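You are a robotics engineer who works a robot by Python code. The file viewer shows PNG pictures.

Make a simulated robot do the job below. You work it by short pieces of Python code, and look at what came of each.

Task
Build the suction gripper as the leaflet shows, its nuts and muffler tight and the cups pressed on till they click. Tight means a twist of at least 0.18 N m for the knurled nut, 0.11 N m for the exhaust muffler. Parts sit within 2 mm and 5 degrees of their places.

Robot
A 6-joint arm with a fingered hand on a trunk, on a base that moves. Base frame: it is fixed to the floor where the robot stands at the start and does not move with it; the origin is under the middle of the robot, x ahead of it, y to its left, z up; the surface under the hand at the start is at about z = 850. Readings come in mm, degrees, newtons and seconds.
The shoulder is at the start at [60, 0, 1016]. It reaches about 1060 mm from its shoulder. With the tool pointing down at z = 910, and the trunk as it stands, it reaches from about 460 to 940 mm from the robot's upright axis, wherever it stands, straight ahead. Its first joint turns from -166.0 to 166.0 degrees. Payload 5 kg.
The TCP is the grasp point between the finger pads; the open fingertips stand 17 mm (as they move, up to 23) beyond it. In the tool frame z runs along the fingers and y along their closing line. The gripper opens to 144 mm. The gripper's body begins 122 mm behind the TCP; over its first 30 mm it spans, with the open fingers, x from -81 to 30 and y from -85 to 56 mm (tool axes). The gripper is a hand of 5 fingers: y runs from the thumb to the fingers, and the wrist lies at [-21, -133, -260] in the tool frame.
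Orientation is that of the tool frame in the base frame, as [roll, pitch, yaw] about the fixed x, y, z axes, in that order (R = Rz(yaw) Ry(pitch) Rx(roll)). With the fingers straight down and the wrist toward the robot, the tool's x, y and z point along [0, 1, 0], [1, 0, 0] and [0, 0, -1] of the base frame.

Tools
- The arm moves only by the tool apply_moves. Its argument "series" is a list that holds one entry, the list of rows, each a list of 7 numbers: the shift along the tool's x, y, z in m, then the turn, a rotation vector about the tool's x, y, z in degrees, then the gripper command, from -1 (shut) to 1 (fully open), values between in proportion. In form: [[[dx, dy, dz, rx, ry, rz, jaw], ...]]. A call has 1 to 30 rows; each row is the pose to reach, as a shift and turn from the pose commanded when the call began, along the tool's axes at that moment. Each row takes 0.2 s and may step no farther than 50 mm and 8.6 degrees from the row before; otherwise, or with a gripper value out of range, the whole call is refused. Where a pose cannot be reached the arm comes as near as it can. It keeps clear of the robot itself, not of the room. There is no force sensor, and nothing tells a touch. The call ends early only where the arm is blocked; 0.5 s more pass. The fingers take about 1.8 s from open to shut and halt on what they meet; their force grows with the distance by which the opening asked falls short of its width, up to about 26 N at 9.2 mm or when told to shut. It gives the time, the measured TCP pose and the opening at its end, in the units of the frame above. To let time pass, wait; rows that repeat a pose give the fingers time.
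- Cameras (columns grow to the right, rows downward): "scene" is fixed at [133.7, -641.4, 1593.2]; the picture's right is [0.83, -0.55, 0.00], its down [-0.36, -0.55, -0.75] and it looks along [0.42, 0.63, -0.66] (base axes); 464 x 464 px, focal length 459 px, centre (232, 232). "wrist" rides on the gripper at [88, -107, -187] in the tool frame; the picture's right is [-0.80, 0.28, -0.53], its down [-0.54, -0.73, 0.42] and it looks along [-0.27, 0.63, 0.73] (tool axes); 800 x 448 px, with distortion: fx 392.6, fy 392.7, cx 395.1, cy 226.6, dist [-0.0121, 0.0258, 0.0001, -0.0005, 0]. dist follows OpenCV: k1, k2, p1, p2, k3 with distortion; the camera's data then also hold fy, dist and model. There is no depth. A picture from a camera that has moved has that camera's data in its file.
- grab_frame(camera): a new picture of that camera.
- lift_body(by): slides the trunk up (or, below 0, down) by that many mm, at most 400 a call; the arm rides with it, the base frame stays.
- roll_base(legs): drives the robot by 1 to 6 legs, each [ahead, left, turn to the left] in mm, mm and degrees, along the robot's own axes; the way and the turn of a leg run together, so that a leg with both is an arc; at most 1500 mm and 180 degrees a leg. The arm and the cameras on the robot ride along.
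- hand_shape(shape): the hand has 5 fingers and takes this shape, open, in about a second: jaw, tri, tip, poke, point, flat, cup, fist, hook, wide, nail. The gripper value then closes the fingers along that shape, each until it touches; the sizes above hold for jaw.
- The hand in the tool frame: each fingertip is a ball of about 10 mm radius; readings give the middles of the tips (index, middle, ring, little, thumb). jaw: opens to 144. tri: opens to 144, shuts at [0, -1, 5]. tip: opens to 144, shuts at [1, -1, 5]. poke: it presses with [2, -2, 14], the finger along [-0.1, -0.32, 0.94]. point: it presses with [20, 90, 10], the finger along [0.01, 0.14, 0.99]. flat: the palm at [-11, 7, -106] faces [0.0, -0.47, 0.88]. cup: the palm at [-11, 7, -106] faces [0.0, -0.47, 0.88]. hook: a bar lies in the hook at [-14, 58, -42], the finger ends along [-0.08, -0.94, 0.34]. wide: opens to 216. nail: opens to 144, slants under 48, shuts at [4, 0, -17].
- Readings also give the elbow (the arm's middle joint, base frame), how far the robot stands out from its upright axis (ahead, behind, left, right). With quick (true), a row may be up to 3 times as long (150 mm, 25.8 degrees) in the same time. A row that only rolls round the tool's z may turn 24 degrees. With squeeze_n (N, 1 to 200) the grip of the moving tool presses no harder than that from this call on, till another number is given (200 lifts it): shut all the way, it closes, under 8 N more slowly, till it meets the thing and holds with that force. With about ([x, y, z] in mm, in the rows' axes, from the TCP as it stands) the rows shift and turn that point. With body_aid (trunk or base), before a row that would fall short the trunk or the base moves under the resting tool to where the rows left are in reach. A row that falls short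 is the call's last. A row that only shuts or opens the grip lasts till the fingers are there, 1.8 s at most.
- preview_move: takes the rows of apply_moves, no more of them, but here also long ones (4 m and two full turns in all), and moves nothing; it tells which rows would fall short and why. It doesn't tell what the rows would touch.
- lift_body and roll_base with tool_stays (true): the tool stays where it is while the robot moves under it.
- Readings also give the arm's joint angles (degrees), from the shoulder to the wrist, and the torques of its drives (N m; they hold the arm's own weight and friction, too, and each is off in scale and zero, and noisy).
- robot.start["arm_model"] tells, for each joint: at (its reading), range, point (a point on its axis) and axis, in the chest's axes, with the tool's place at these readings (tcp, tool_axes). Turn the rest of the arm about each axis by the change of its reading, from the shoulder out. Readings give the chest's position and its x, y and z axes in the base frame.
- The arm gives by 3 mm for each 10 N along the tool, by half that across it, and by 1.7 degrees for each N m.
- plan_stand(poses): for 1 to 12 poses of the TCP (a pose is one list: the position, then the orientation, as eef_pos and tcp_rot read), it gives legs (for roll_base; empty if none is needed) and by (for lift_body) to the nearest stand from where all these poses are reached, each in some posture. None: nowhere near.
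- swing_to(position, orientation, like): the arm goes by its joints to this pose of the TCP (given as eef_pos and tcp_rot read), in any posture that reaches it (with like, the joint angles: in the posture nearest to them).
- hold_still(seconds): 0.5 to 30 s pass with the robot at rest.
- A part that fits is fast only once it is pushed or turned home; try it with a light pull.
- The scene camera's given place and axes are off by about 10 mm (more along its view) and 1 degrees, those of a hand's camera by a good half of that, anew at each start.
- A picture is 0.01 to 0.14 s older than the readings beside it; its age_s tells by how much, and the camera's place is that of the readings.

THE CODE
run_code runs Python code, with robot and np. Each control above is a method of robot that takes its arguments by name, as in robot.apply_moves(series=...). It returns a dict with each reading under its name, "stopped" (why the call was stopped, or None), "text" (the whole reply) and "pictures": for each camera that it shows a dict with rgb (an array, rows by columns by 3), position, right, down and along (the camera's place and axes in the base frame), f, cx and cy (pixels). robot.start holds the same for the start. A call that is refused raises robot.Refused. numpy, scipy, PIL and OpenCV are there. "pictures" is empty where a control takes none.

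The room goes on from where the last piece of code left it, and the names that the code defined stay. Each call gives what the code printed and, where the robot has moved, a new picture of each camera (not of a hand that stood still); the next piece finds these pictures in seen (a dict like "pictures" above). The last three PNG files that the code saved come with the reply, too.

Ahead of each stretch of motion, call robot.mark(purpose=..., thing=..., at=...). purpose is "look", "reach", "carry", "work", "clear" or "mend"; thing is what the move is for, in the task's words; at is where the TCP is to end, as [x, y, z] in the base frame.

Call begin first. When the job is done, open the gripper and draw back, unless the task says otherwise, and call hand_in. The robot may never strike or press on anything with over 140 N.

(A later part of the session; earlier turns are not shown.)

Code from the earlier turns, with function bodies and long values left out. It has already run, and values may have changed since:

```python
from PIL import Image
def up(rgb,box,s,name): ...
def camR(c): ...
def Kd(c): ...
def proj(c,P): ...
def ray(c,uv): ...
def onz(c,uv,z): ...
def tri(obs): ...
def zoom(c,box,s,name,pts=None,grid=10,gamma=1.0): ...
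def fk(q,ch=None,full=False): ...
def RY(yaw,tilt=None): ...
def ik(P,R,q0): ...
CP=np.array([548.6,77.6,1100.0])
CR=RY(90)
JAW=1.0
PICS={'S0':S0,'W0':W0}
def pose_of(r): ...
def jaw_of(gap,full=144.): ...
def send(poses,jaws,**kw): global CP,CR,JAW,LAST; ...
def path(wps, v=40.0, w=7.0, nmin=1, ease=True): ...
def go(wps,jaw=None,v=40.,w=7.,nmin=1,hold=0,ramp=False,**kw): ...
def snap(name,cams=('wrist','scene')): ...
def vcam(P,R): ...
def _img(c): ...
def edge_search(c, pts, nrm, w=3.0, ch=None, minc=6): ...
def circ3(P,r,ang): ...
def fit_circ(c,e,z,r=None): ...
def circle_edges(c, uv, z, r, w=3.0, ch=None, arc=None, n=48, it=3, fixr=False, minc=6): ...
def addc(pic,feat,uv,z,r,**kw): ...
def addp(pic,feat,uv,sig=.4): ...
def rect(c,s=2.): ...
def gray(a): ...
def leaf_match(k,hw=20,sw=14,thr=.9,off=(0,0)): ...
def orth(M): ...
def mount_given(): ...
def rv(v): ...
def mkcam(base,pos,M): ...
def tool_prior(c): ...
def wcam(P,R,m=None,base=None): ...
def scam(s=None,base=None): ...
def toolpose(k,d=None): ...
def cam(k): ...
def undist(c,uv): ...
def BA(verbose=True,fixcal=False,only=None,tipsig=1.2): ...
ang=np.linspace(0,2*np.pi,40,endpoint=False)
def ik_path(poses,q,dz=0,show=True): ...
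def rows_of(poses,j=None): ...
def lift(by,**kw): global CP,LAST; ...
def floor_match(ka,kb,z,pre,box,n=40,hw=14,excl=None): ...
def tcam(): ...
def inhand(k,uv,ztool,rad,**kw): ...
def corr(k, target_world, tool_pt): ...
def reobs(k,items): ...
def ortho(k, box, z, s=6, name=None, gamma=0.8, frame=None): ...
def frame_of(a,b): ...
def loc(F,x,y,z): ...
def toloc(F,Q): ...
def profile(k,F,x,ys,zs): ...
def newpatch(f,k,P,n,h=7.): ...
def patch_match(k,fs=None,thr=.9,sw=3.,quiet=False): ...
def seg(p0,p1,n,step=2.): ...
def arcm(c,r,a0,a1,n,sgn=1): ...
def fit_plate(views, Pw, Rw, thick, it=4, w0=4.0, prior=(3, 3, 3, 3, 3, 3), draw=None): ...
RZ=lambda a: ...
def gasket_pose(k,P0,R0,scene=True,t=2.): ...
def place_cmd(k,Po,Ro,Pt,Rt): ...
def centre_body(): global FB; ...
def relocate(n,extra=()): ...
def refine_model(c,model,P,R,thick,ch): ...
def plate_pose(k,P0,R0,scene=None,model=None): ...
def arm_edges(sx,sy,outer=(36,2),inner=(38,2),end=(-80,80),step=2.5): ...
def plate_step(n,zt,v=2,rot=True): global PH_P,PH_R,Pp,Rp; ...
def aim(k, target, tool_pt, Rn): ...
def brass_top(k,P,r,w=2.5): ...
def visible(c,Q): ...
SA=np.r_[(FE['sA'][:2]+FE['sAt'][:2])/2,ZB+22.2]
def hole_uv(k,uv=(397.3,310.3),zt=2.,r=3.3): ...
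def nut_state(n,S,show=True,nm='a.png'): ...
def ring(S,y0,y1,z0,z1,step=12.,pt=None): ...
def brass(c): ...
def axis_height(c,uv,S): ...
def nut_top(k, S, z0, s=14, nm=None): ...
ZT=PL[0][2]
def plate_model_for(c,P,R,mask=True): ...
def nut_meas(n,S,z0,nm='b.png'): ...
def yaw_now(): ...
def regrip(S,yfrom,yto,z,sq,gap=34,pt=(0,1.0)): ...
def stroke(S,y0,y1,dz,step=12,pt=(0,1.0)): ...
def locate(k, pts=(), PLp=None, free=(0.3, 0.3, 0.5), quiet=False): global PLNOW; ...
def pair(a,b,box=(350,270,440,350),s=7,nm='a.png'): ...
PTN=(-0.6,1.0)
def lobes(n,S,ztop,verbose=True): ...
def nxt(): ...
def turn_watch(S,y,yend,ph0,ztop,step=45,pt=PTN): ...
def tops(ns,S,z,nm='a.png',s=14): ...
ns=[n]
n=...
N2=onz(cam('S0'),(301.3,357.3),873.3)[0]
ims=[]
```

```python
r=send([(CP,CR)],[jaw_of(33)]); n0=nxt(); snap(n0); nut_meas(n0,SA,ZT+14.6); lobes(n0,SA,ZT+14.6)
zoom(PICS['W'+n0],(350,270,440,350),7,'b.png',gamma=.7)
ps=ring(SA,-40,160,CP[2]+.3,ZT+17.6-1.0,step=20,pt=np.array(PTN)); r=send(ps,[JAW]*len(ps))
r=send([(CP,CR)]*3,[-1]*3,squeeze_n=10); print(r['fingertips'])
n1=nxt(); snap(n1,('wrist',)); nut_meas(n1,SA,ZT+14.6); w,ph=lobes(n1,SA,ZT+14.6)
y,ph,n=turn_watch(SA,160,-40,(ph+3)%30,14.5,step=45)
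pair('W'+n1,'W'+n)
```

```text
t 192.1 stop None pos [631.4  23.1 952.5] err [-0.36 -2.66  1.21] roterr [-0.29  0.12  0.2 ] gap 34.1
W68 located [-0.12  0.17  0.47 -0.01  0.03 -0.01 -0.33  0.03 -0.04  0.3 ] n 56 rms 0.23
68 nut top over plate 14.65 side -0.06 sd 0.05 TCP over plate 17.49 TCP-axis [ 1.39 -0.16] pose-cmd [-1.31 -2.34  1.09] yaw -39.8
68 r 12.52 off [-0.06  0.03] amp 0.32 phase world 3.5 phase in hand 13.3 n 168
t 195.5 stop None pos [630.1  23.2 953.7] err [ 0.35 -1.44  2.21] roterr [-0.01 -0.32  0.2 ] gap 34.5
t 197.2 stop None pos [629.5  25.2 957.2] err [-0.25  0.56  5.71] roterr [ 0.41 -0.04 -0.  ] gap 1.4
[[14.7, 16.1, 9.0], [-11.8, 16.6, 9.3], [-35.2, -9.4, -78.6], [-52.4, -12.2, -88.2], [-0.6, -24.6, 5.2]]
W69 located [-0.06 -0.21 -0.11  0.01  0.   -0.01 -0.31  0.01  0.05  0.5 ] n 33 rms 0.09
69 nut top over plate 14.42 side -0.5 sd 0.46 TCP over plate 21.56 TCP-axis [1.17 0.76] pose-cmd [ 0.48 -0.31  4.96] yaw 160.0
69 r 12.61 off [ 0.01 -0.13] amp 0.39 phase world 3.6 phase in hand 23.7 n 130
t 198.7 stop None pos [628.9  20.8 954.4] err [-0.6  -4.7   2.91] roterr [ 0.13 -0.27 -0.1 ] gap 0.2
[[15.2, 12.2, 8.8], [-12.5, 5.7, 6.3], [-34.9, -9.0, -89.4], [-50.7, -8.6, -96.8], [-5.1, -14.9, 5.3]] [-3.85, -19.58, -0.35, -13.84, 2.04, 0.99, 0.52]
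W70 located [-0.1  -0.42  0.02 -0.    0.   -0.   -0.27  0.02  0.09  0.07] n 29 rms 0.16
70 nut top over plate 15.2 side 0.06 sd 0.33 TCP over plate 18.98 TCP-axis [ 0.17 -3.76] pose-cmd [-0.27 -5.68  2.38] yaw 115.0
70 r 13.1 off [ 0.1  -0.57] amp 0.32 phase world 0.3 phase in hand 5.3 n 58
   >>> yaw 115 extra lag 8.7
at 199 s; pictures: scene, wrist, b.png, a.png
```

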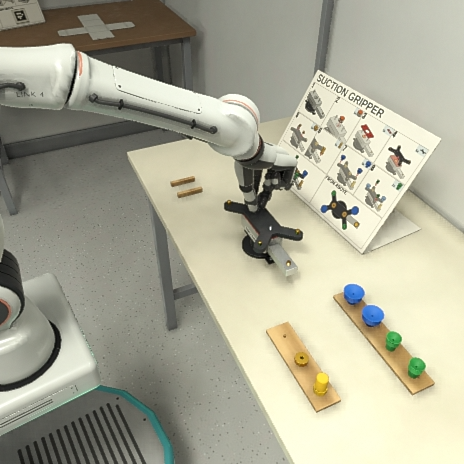

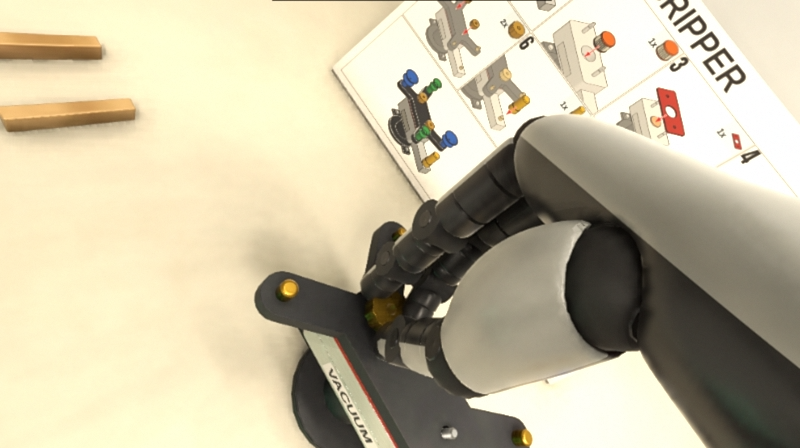

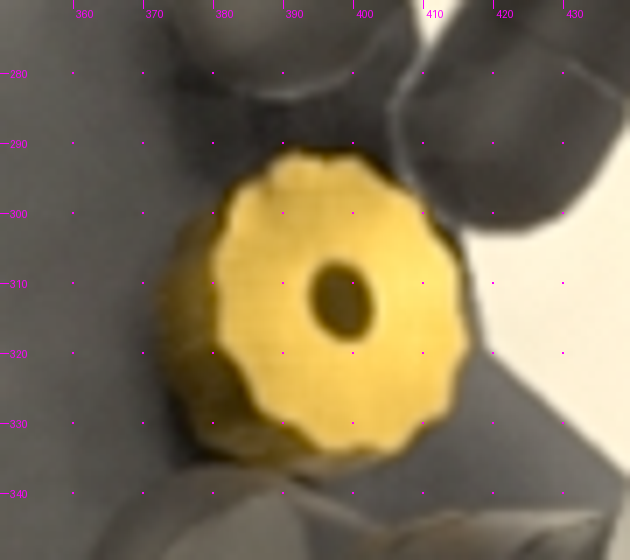

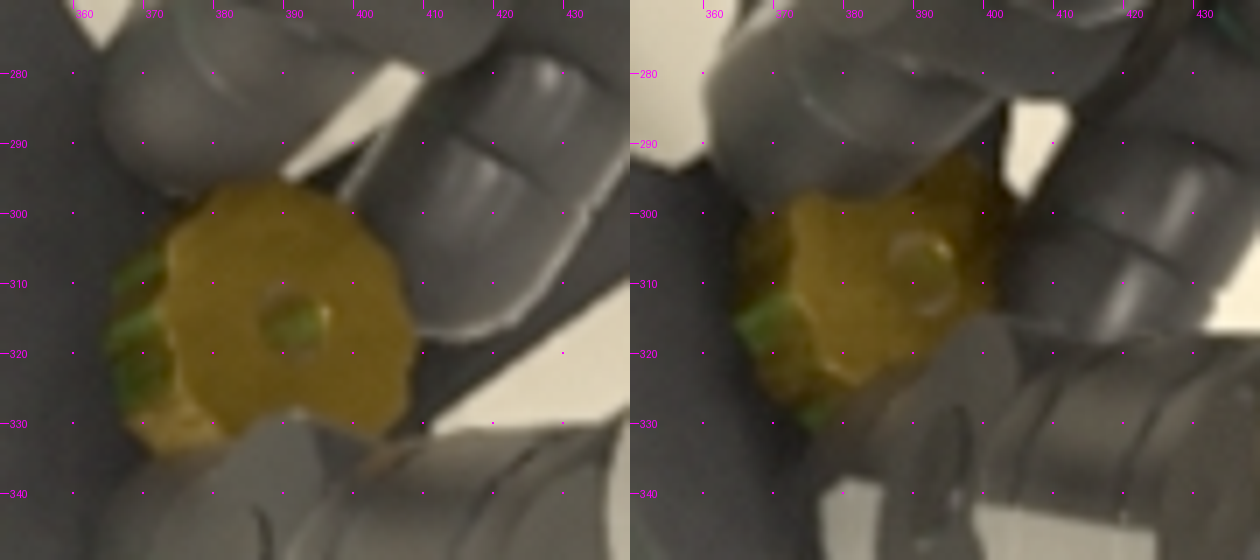

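```python
robot.mark(purpose='mend',thing='knurled nut',at=[float(SA[0]),float(SA[1]),953.])
r=send([(CP+[0,0,.8],CR)]*2,[jaw_of(30)]*2); print(r['fingertips'])
n0=nxt(); snap(n0); nut_meas(n0,SA,ZT+14.6); lobes(n0,SA,ZT+14.6)
zoom(PICS['W'+n0],(340,260,450,380),7,'b.png',gamma=.7); zoom(PICS['S'+n0],(235,185,275,225),20,'c.png',gamma=.7)
```

```text
t 200.3 stop None pos [627.6  22.7 953.8] err [-1.9  -2.8   1.51] roterr [ 0.22 -0.01  0.1 ] gap 31.3
[[11.8, 25.2, 4.8], [-11.5, 26.1, 6.1], [-34.8, -11.2, -78.3], [-50.8, -11.8, -88.3], [-0.1, -27.9, 3.8]]
W71 located [-0.03  0.28  0.01 -0.   -0.    0.   -0.26  0.01 -0.06 -0.19] n 30 rms 0.27
71 nut top over plate 14.55 side -0.4 sd 0.08 TCP over plate 18.97 TCP-axis [-0.77 -0.99] pose-cmd [-1.21 -2.91  1.57] yaw 115.2
71 r 12.71 off [-0.04 -0.4 ] amp 0.29 phase world 24.8 phase in hand 29.6 n 164
at 200 s; pictures: scene, wrist, b.png, c.png
```

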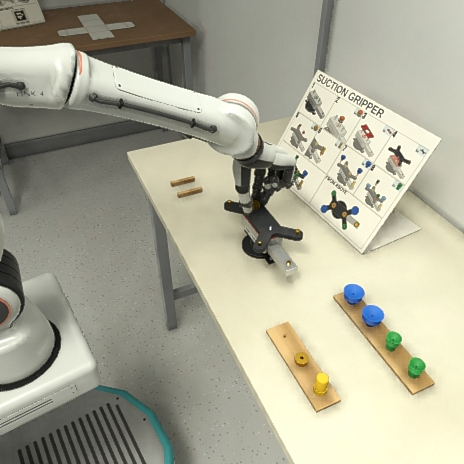

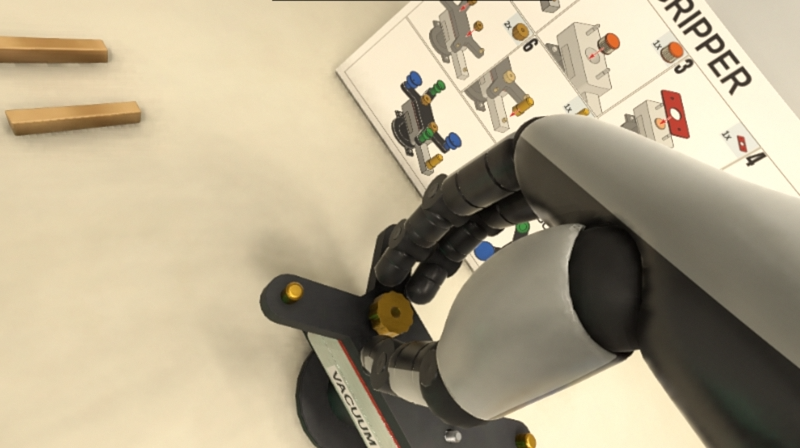

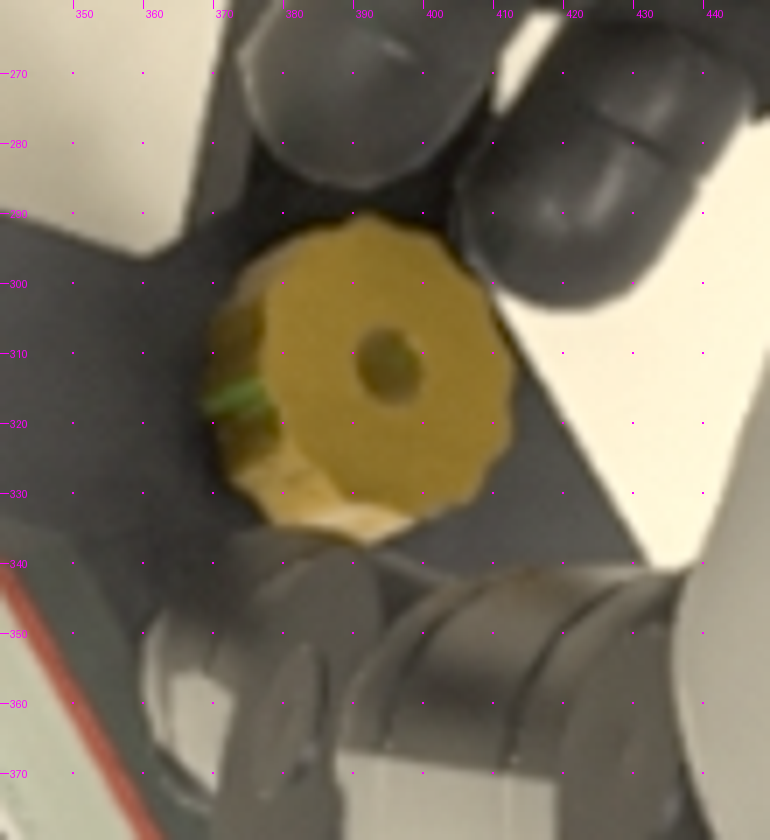

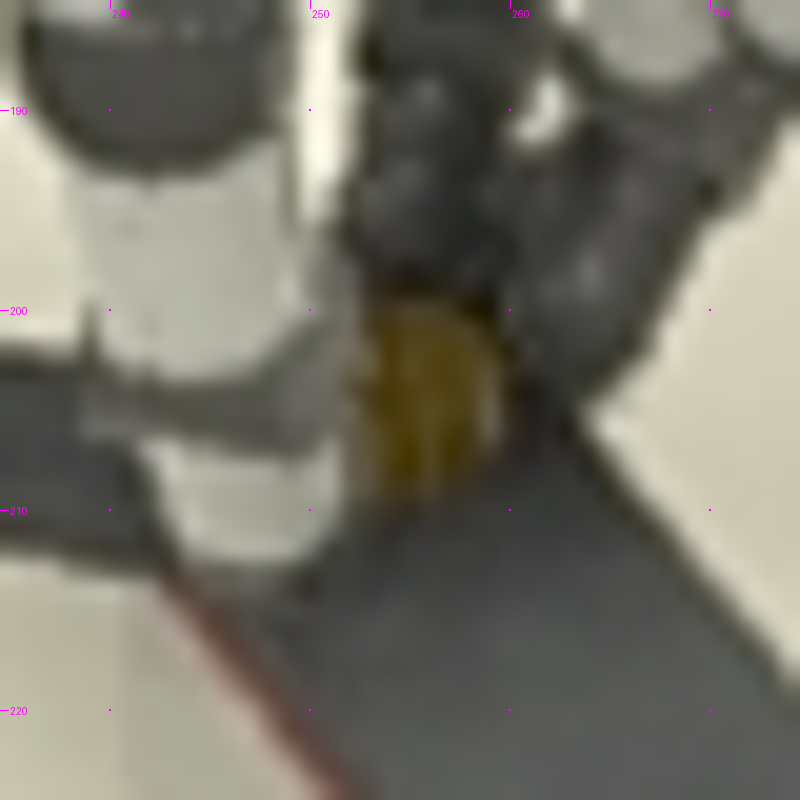

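```python
robot.mark(purpose='work',thing='knurled nut',at=[float(SA[0]),float(SA[1]),953.])
OFF=np.array([1.5,2.1])
Pt=ring(SA,116,115,CP[2],CP[2]-1.0,pt=np.array(PTN))[-1][0]+[0,0.5,0]
r=send([(Pt,CR)]*5,[JAW]+[-1]*4,squeeze_n=14); print(r['fingertips'])
n1=nxt(); snap(n1,('wrist',)); nut_meas(n1,SA,ZT+14.5); w,ph=lobes(n1,SA,ZT+14.5)
zoom(PICS['W'+n1],(350,270,440,350),7,'b.png',gamma=.7)
ok=r['finger_gap']>5 and max(r['fingertips'][i][2] for i in(0,1))<7.5
if ok:
    r=stroke(SA,115,95,0.,pt=PTN,step=7); n=nxt(); snap(n,('wrist',)); nut_meas(n,SA,ZT+14.5); lobes(n,SA,ZT+14.5); pair('W'+n1,'W'+n)
```

```text
t 202.2 stop None pos [627.6  24.  952.7] err [-1.8  -2.3   1.41] roterr [0.18 0.08 0.1 ] gap 16.0
[[11.2, 16.0, 5.4], [-11.6, 14.4, 4.7], [-34.9, -10.6, -84.2], [-50.4, -10.0, -94.0], [0.3, -17.6, 3.6]]
W72 located [-0.13  0.31 -0.1   0.   -0.    0.   -0.24  0.03 -0.07 -0.12] n 29 rms 0.11
72 nut top over plate 14.74 side -0.65 sd 0.24 TCP over plate 17.45 TCP-axis [-1.62 -0.13] pose-cmd [-1.96 -2.85  1.05] yaw 115.1
72 r 12.63 off [-0.16 -0.79] amp 0.29 phase world 28.9 phase in hand 3.7 n 105
t 203.4 stop None pos [627.7  24.3 953. ] err [-1.81 -1.89  1.71] roterr [ 0.19  0.12 -0.1 ] gap 14.0
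[[11.7, 15.1, 4.9], [-13.2, 13.8, 5.9], [-35.5, -5.7, -93.4], [-51.5, -7.8, -100.0], [0.1, -16.7, 2.9]] [0.15, -22.71, -0.14, -17.68, 0.05, -2.74, 0.2]
W73 located [-0.57  0.24 -0.44 -0.   -0.   -0.   -0.18  0.11 -0.06 -0.13] n 41 rms 0.12
73 nut top over plate 14.7 side -0.35 sd 0.12 TCP over plate 17.54 TCP-axis [-1.36  0.27] pose-cmd [-1.82 -2.34  1.14] yaw 94.9
73 r 12.42 off [-0.36 -0.29] amp 0.22 phase world 3.1 phase in hand 28.3 n 82
at 203 s; pictures: scene, wrist, b.png, a.png
```

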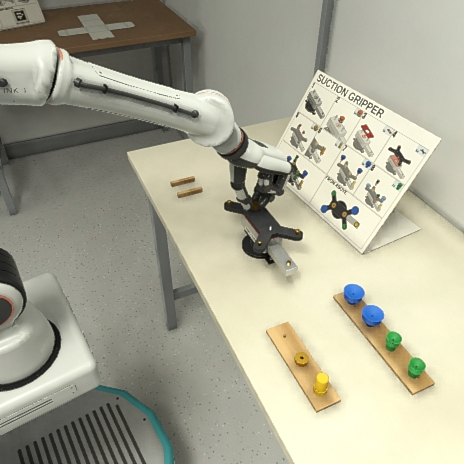

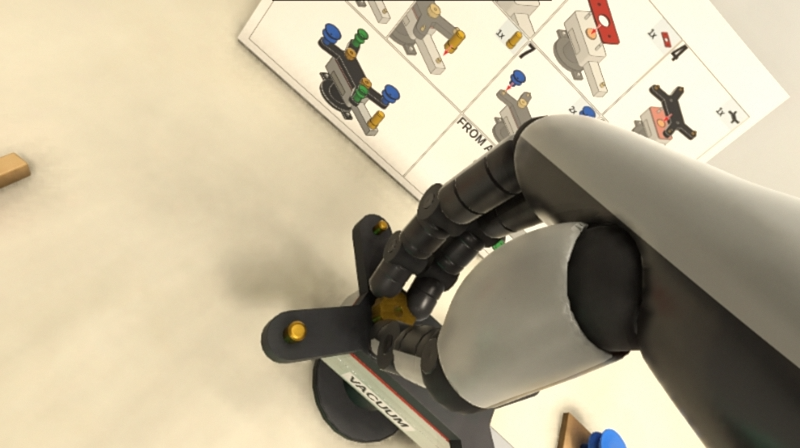

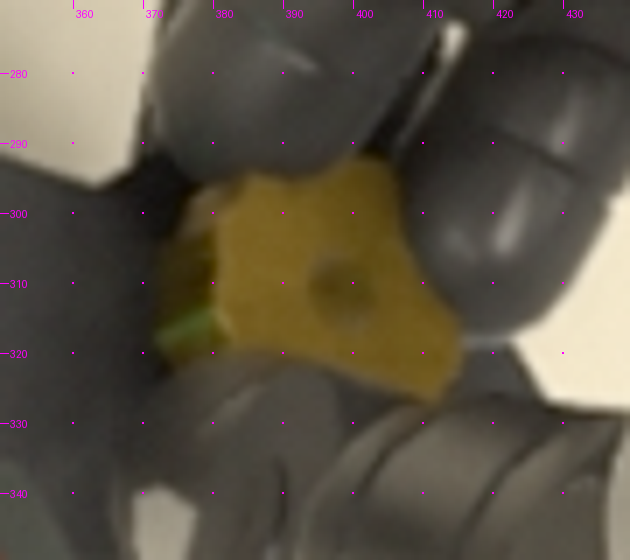

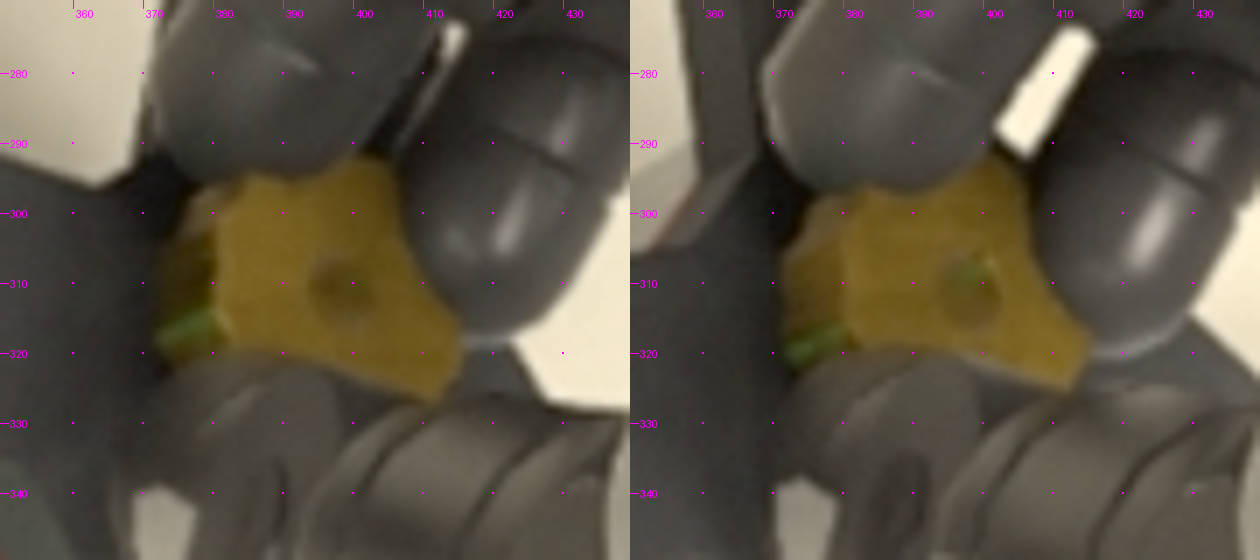

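```python
import inspect
n=nxt(); snap(n)
Image.fromarray(PICS['W'+n]['rgb']).resize((1600,896),Image.BICUBIC).save('a.png')
Image.fromarray(PICS['S'+n]['rgb']).resize((928,928),Image.BICUBIC).save('b.png')
zoom(PICS['W'+n],(320,240,470,390),7,'c.png',gamma=.7)
print(n)
```

```text
74
at 203 s; pictures: a.png, b.png, c.png
```

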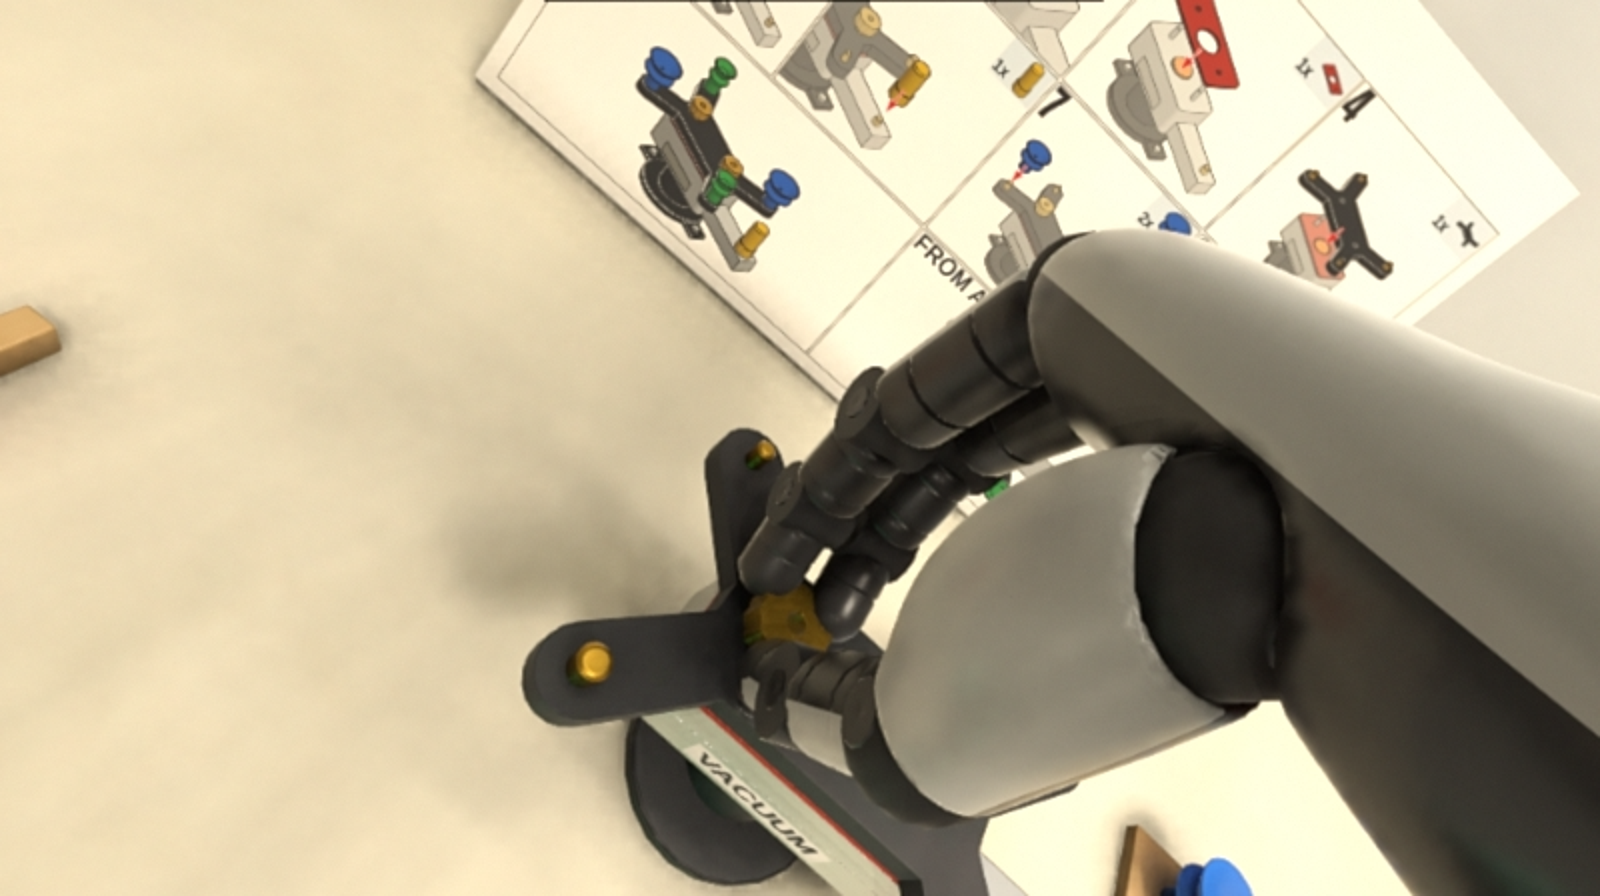

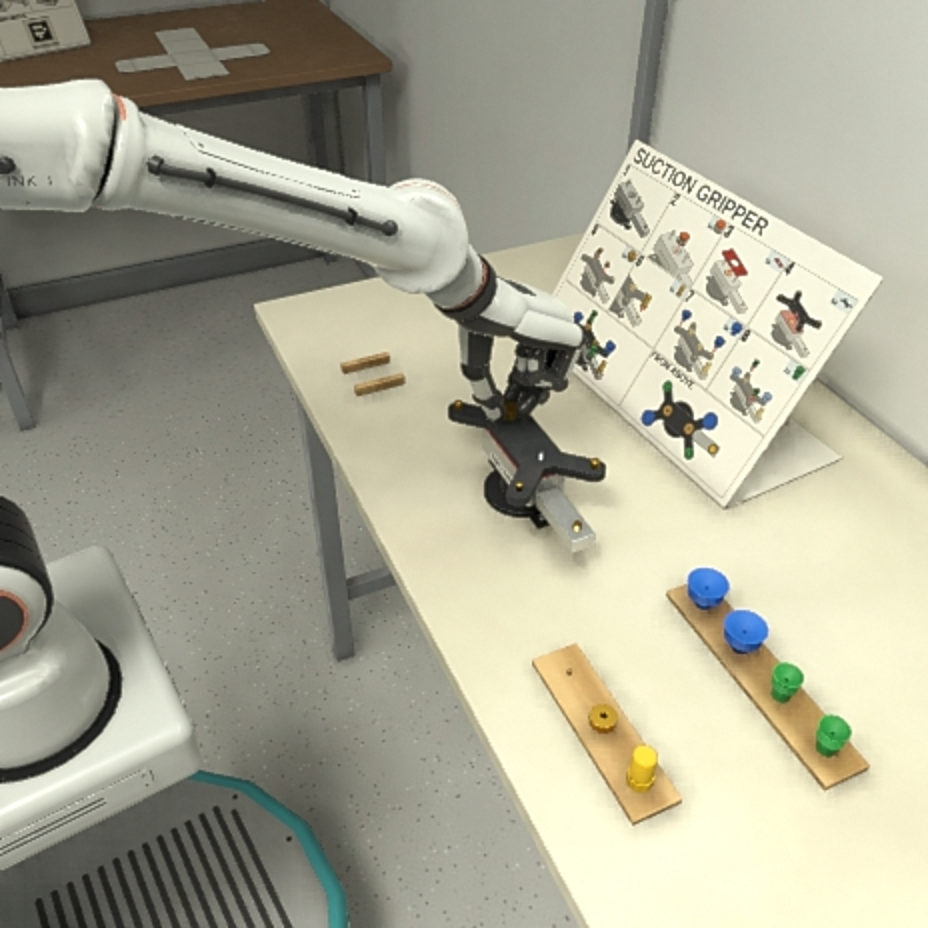

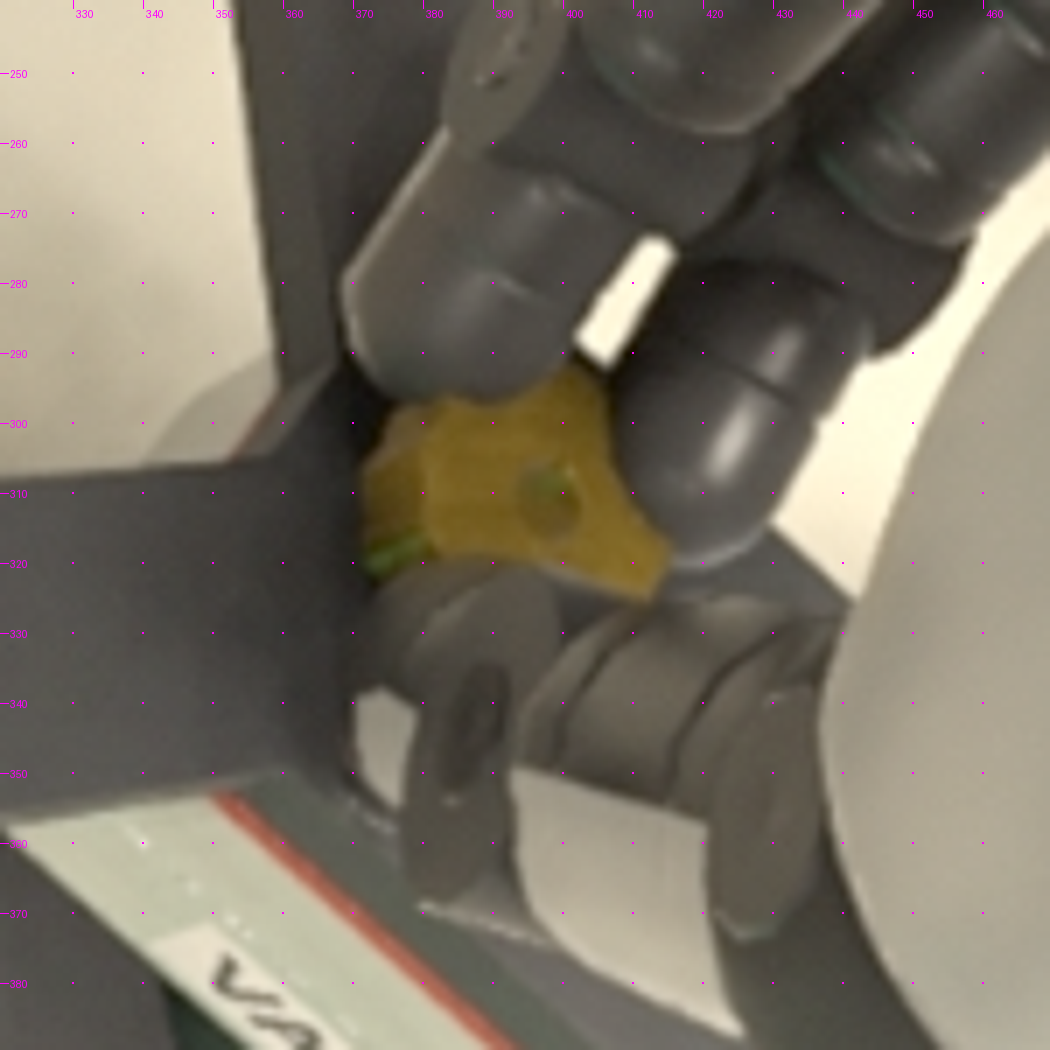

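```python
robot.mark(purpose="work",thing="knurled nut",at=[629.0,23.6,952.5])
r=stroke(SA,95,30,0.,pt=PTN,step=12)
n=nxt(); snap(n,('wrist',)); nut_meas(n,SA,ZT+14.5); lobes(n,SA,ZT+14.5)
a=zoom(PICS['W74'],(350,270,440,350),8,'c.png',gamma=.7); b=zoom(PICS['W'+n],(350,270,440,350),8,'c.png',gamma=.7)
im=Image.new('RGB',(a.width*2,a.height)); im.paste(a,(0,0)); im.paste(b,(a.width,0)); im.save('c.png')
```

```text
t 205.3 stop None pos [628.8  25.1 952.5] err [-1.78 -1.74  1.21] roterr [-0.12 -0.19 -0.  ] gap 12.1
[[11.4, 14.3, 4.9], [-13.2, 13.8, 5.9], [-35.5, -5.7, -93.4], [-51.5, -7.8, -100.0], [-2.5, -16.9, 2.6]] [0.06, -23.69, -0.37, -15.56, -2.38, -0.77, 0.24]
W75 located [-0.07  0.03  0.53  0.    0.01  0.   -0.28  0.02 -0.01 -0.16] n 47 rms 0.2
75 nut top over plate 15.17 side -0.13 sd 0.05 TCP over plate 18.43 TCP-axis [-0.37  0.44] pose-cmd [-1.89 -2.83  2.03] yaw 30.0
75 r 12.65 off [-0.07 -0.4 ] amp 0.36 phase world 2.6 phase in hand 2.6 n 83
at 205 s; pictures: scene, wrist, c.png
```

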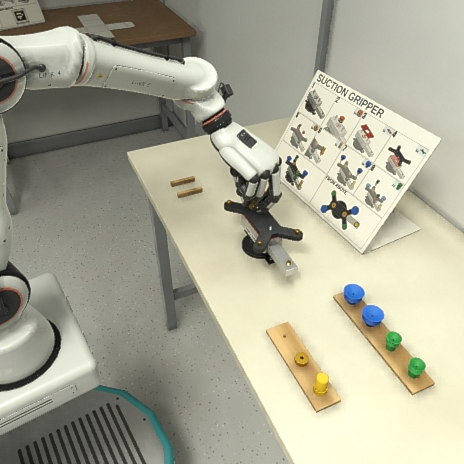

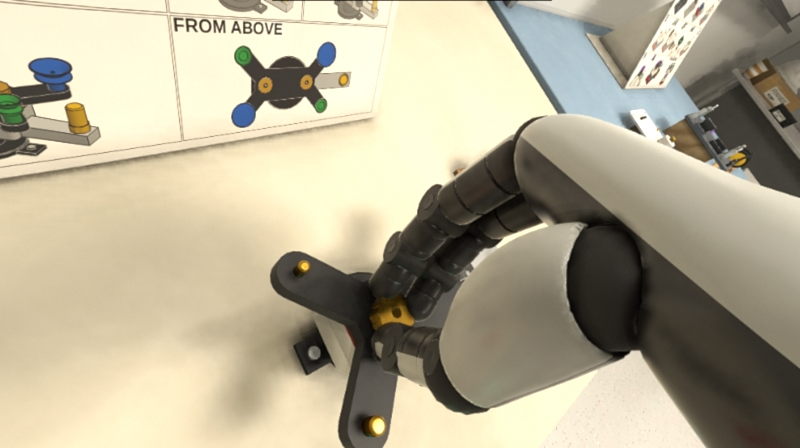

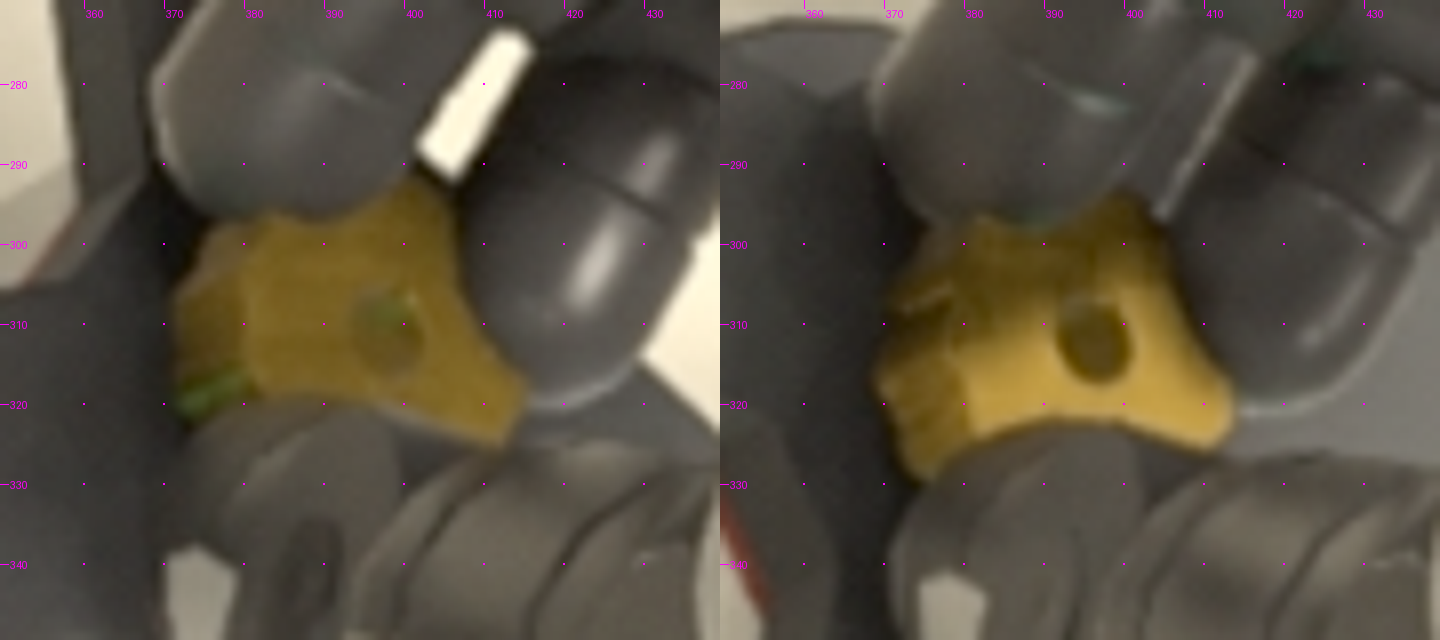

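```python
ps=ring(SA,30,12,CP[2],CP[2],step=6,pt=np.array(PTN)); r=send(ps,[-1]*len(ps),squeeze_n=18); print(r['fingertips'],r['joint torques'],r['tcp_rot'])
n0=n; n=nxt(); snap(n,('wrist',)); nut_meas(n,SA,ZT+14.5); lobes(n,SA,ZT+14.8); lobes(n0,SA,ZT+14.8)
def side(ks,box=(350,270,440,350),s=8,nm='c.png',gamma=.7):
    ims=[zoom(PICS['W'+k],box,s,nm,gamma=gamma) for k in ks]
    im=Image.new('RGB',(ims[0].width*len(ims),ims[0].height))
    for i,a in enumerate(ims): im.paste(a,(i*a.width,0))
    im.save(nm)
side([n0,n])
```

```text
t 206.4 stop None pos [628.7  25.4 952.3] err [-2.24 -1.38  1.01] roterr [ 0.04 -0.2   0.6 ] gap 10.9
[[12.5, 14.3, 4.8], [-13.0, 12.7, 5.5], [-35.5, -5.7, -93.4], [-51.5, -7.8, -100.0], [-3.5, -16.7, 4.0]] [1.48, -24.56, -0.3, -14.97, -2.48, -0.8, 0.42] [180.0, -0.2, 12.6]
W76 located [-0.03 -0.73  0.51 -0.01  0.01  0.01 -0.27  0.01  0.13 -0.47] n 31 rms 0.15
76 nut top over plate 14.43 side -0.36 sd 0.35 TCP over plate 18.18 TCP-axis [-0.23  0.79] pose-cmd [-2.11 -2.42  1.78] yaw 12.5
76 r 12.4 off [0.1  0.06] amp 0.48 phase world 16.7 phase in hand 4.2 n 76
75 r 12.65 off [-0.05 -0.19] amp 0.36 phase world 2.6 phase in hand 2.6 n 81
at 206 s; pictures: scene, wrist, c.png
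```

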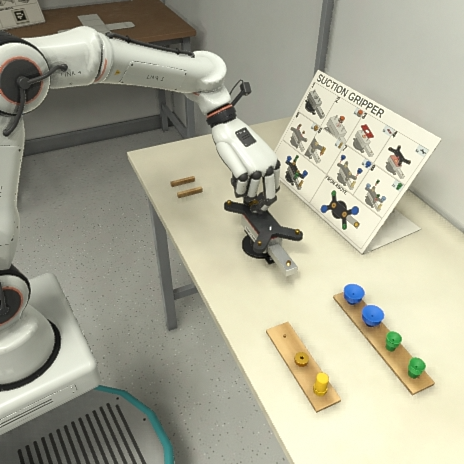

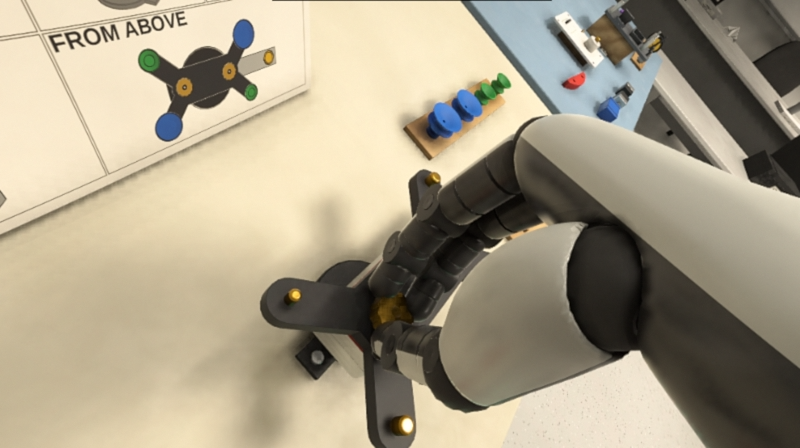

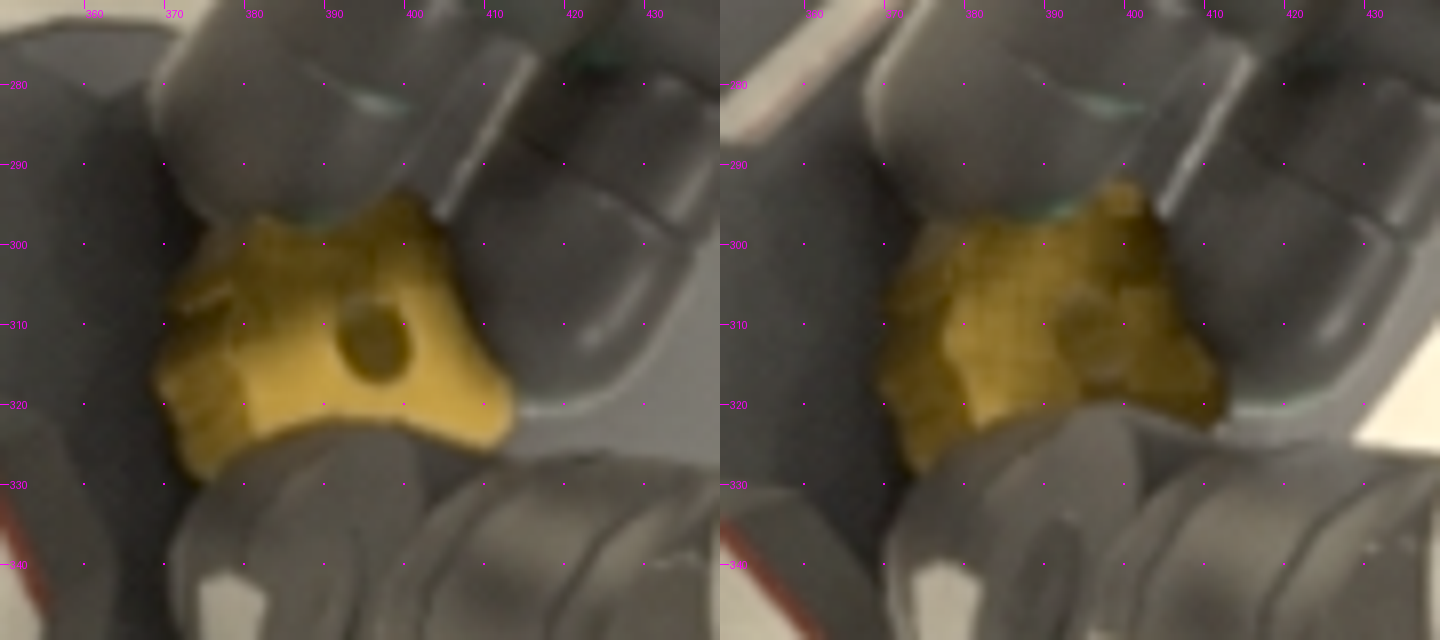

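```python
ps=ring(SA,12,-12,CP[2],CP[2],step=6,pt=np.array(PTN)); r=send(ps,[-1]*len(ps)); print(r['fingertips'],r['joint torques'],r['tcp_rot'])
n0=n; n=nxt(); snap(n,('wrist',)); nut_meas(n,SA,ZT+14.5); lobes(n,SA,ZT+14.6)
side([n0,n])
```

```text
t 207.8 stop None pos [633.   24.6 952.4] err [ 1.65 -1.93  1.11] roterr [-0.28 -0.35 -0.  ] gap 13.4
[[12.4, 12.1, 4.4], [-12.9, 15.5, 5.6], [-35.5, -5.7, -93.4], [-51.5, -7.8, -100.0], [6.7, -16.2, 3.3]] [-0.27, -26.66, 0.1, -10.96, -0.83, 2.2, -0.19] [179.8, -0.4, -12.0]
W77 located [-0.22 -0.34  0.47  0.1   0.03  0.   -0.25  0.05  0.08 -0.25] n 46 rms 0.17
77 nut top over plate 15.0 side 0.28 sd 0.08 TCP over plate 18.19 TCP-axis [ 3.79 -0.04] pose-cmd [ 1.49 -2.99  1.79] yaw -11.9
77 r 12.77 off [-0.26  0.4 ] amp 0.31 phase world 8.1 phase in hand 20.1 n 83
at 208 s; pictures: scene, wrist, c.png
```

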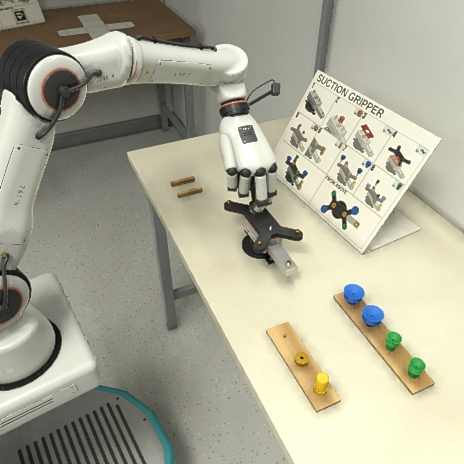

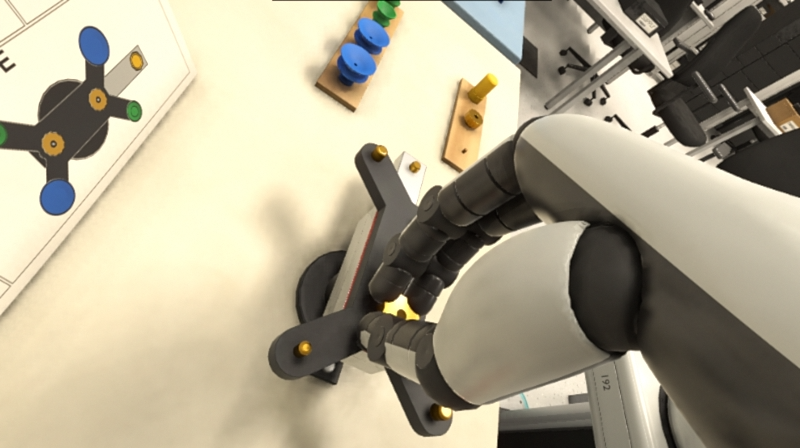

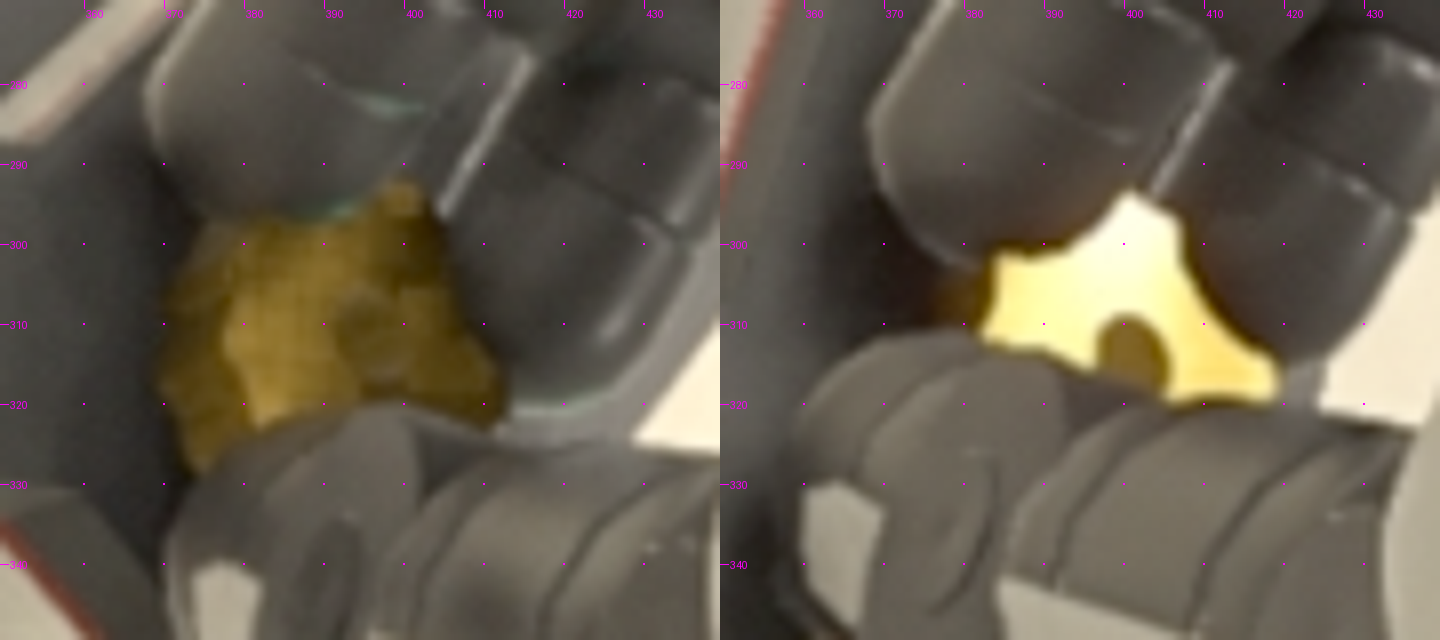

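```python
ps=ring(SA,-12,-42,CP[2],CP[2],step=8,pt=np.array(PTN)); r=send(ps,[-1]*len(ps),squeeze_n=11); print(r['fingertips'],r['joint torques'],r['tcp_rot'])
n0=n; n=nxt(); snap(n,('wrist',)); nut_meas(n,SA,ZT+14.5); lobes(n,SA,ZT+14.6)
r=send([(CP,CR)],[jaw_of(32)]); print(r['fingertips'],r['joint torques'],r['tcp_rot'])
n1=n; n=nxt(); snap(n); nut_meas(n,SA,ZT+14.5); lobes(n,SA,ZT+14.6)
side([n1,n])
```

```text
t 209.4 stop None pos [633.   22.6 953.3] err [ 1.33 -3.42  2.01] roterr [-0.2  -0.22 -0.3 ] gap 13.3
[[11.2, 15.2, 6.1], [-13.4, 17.7, 5.6], [-35.5, -5.7, -93.4], [-51.5, -7.8, -100.0], [1.1, -19.1, 4.1]] [-2.29, -29.2, -0.17, -10.73, 0.03, 1.51, -0.18] [-180.0, -0.3, -42.3]
W78 located [-0.79 -0.57  0.03  0.02  0.04  0.   -0.33  0.13  0.11 -0.22] n 57 rms 0.19
78 nut top over plate 14.47 side 0.05 sd 0.06 TCP over plate 18.32 TCP-axis [ 3.11 -1.65] pose-cmd [ 0.5  -4.09  1.92] yaw -42.3
78 r 12.31 off [0.3 0.1] amp 0.41 phase world 10.5 phase in hand 22.8 n 115
t 210.9 stop None pos [630.6  25.3 951.5] err [-1.07 -0.72  0.21] roterr [-0.   0.  -0.2] gap 32.8
[[12.3, 25.9, 5.4], [-12.7, 25.9, 5.3], [-35.7, -9.9, -80.3], [-51.7, -10.9, -88.0], [-0.5, -27.2, 4.2]] [0.09, -31.75, -0.28, -13.39, -1.48, -0.02, 0.1] [180.0, 0.0, -42.2]
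W79 located [-0.96 -0.61  0.67 -0.01  0.04 -0.   -0.37  0.14  0.11 -0.14] n 57 rms 0.24
79 nut top over plate 14.63 side 0.0 sd 0.05 TCP over plate 17.34 TCP-axis [1.18 1.04] pose-cmd [-1.43 -1.41  0.94] yaw -42.2
79 r 12.51 off [-0.1   0.04] amp 0.35 phase world 11.5 phase in hand 23.6 n 181
at 211 s; pictures: scene, wrist, c.png
```

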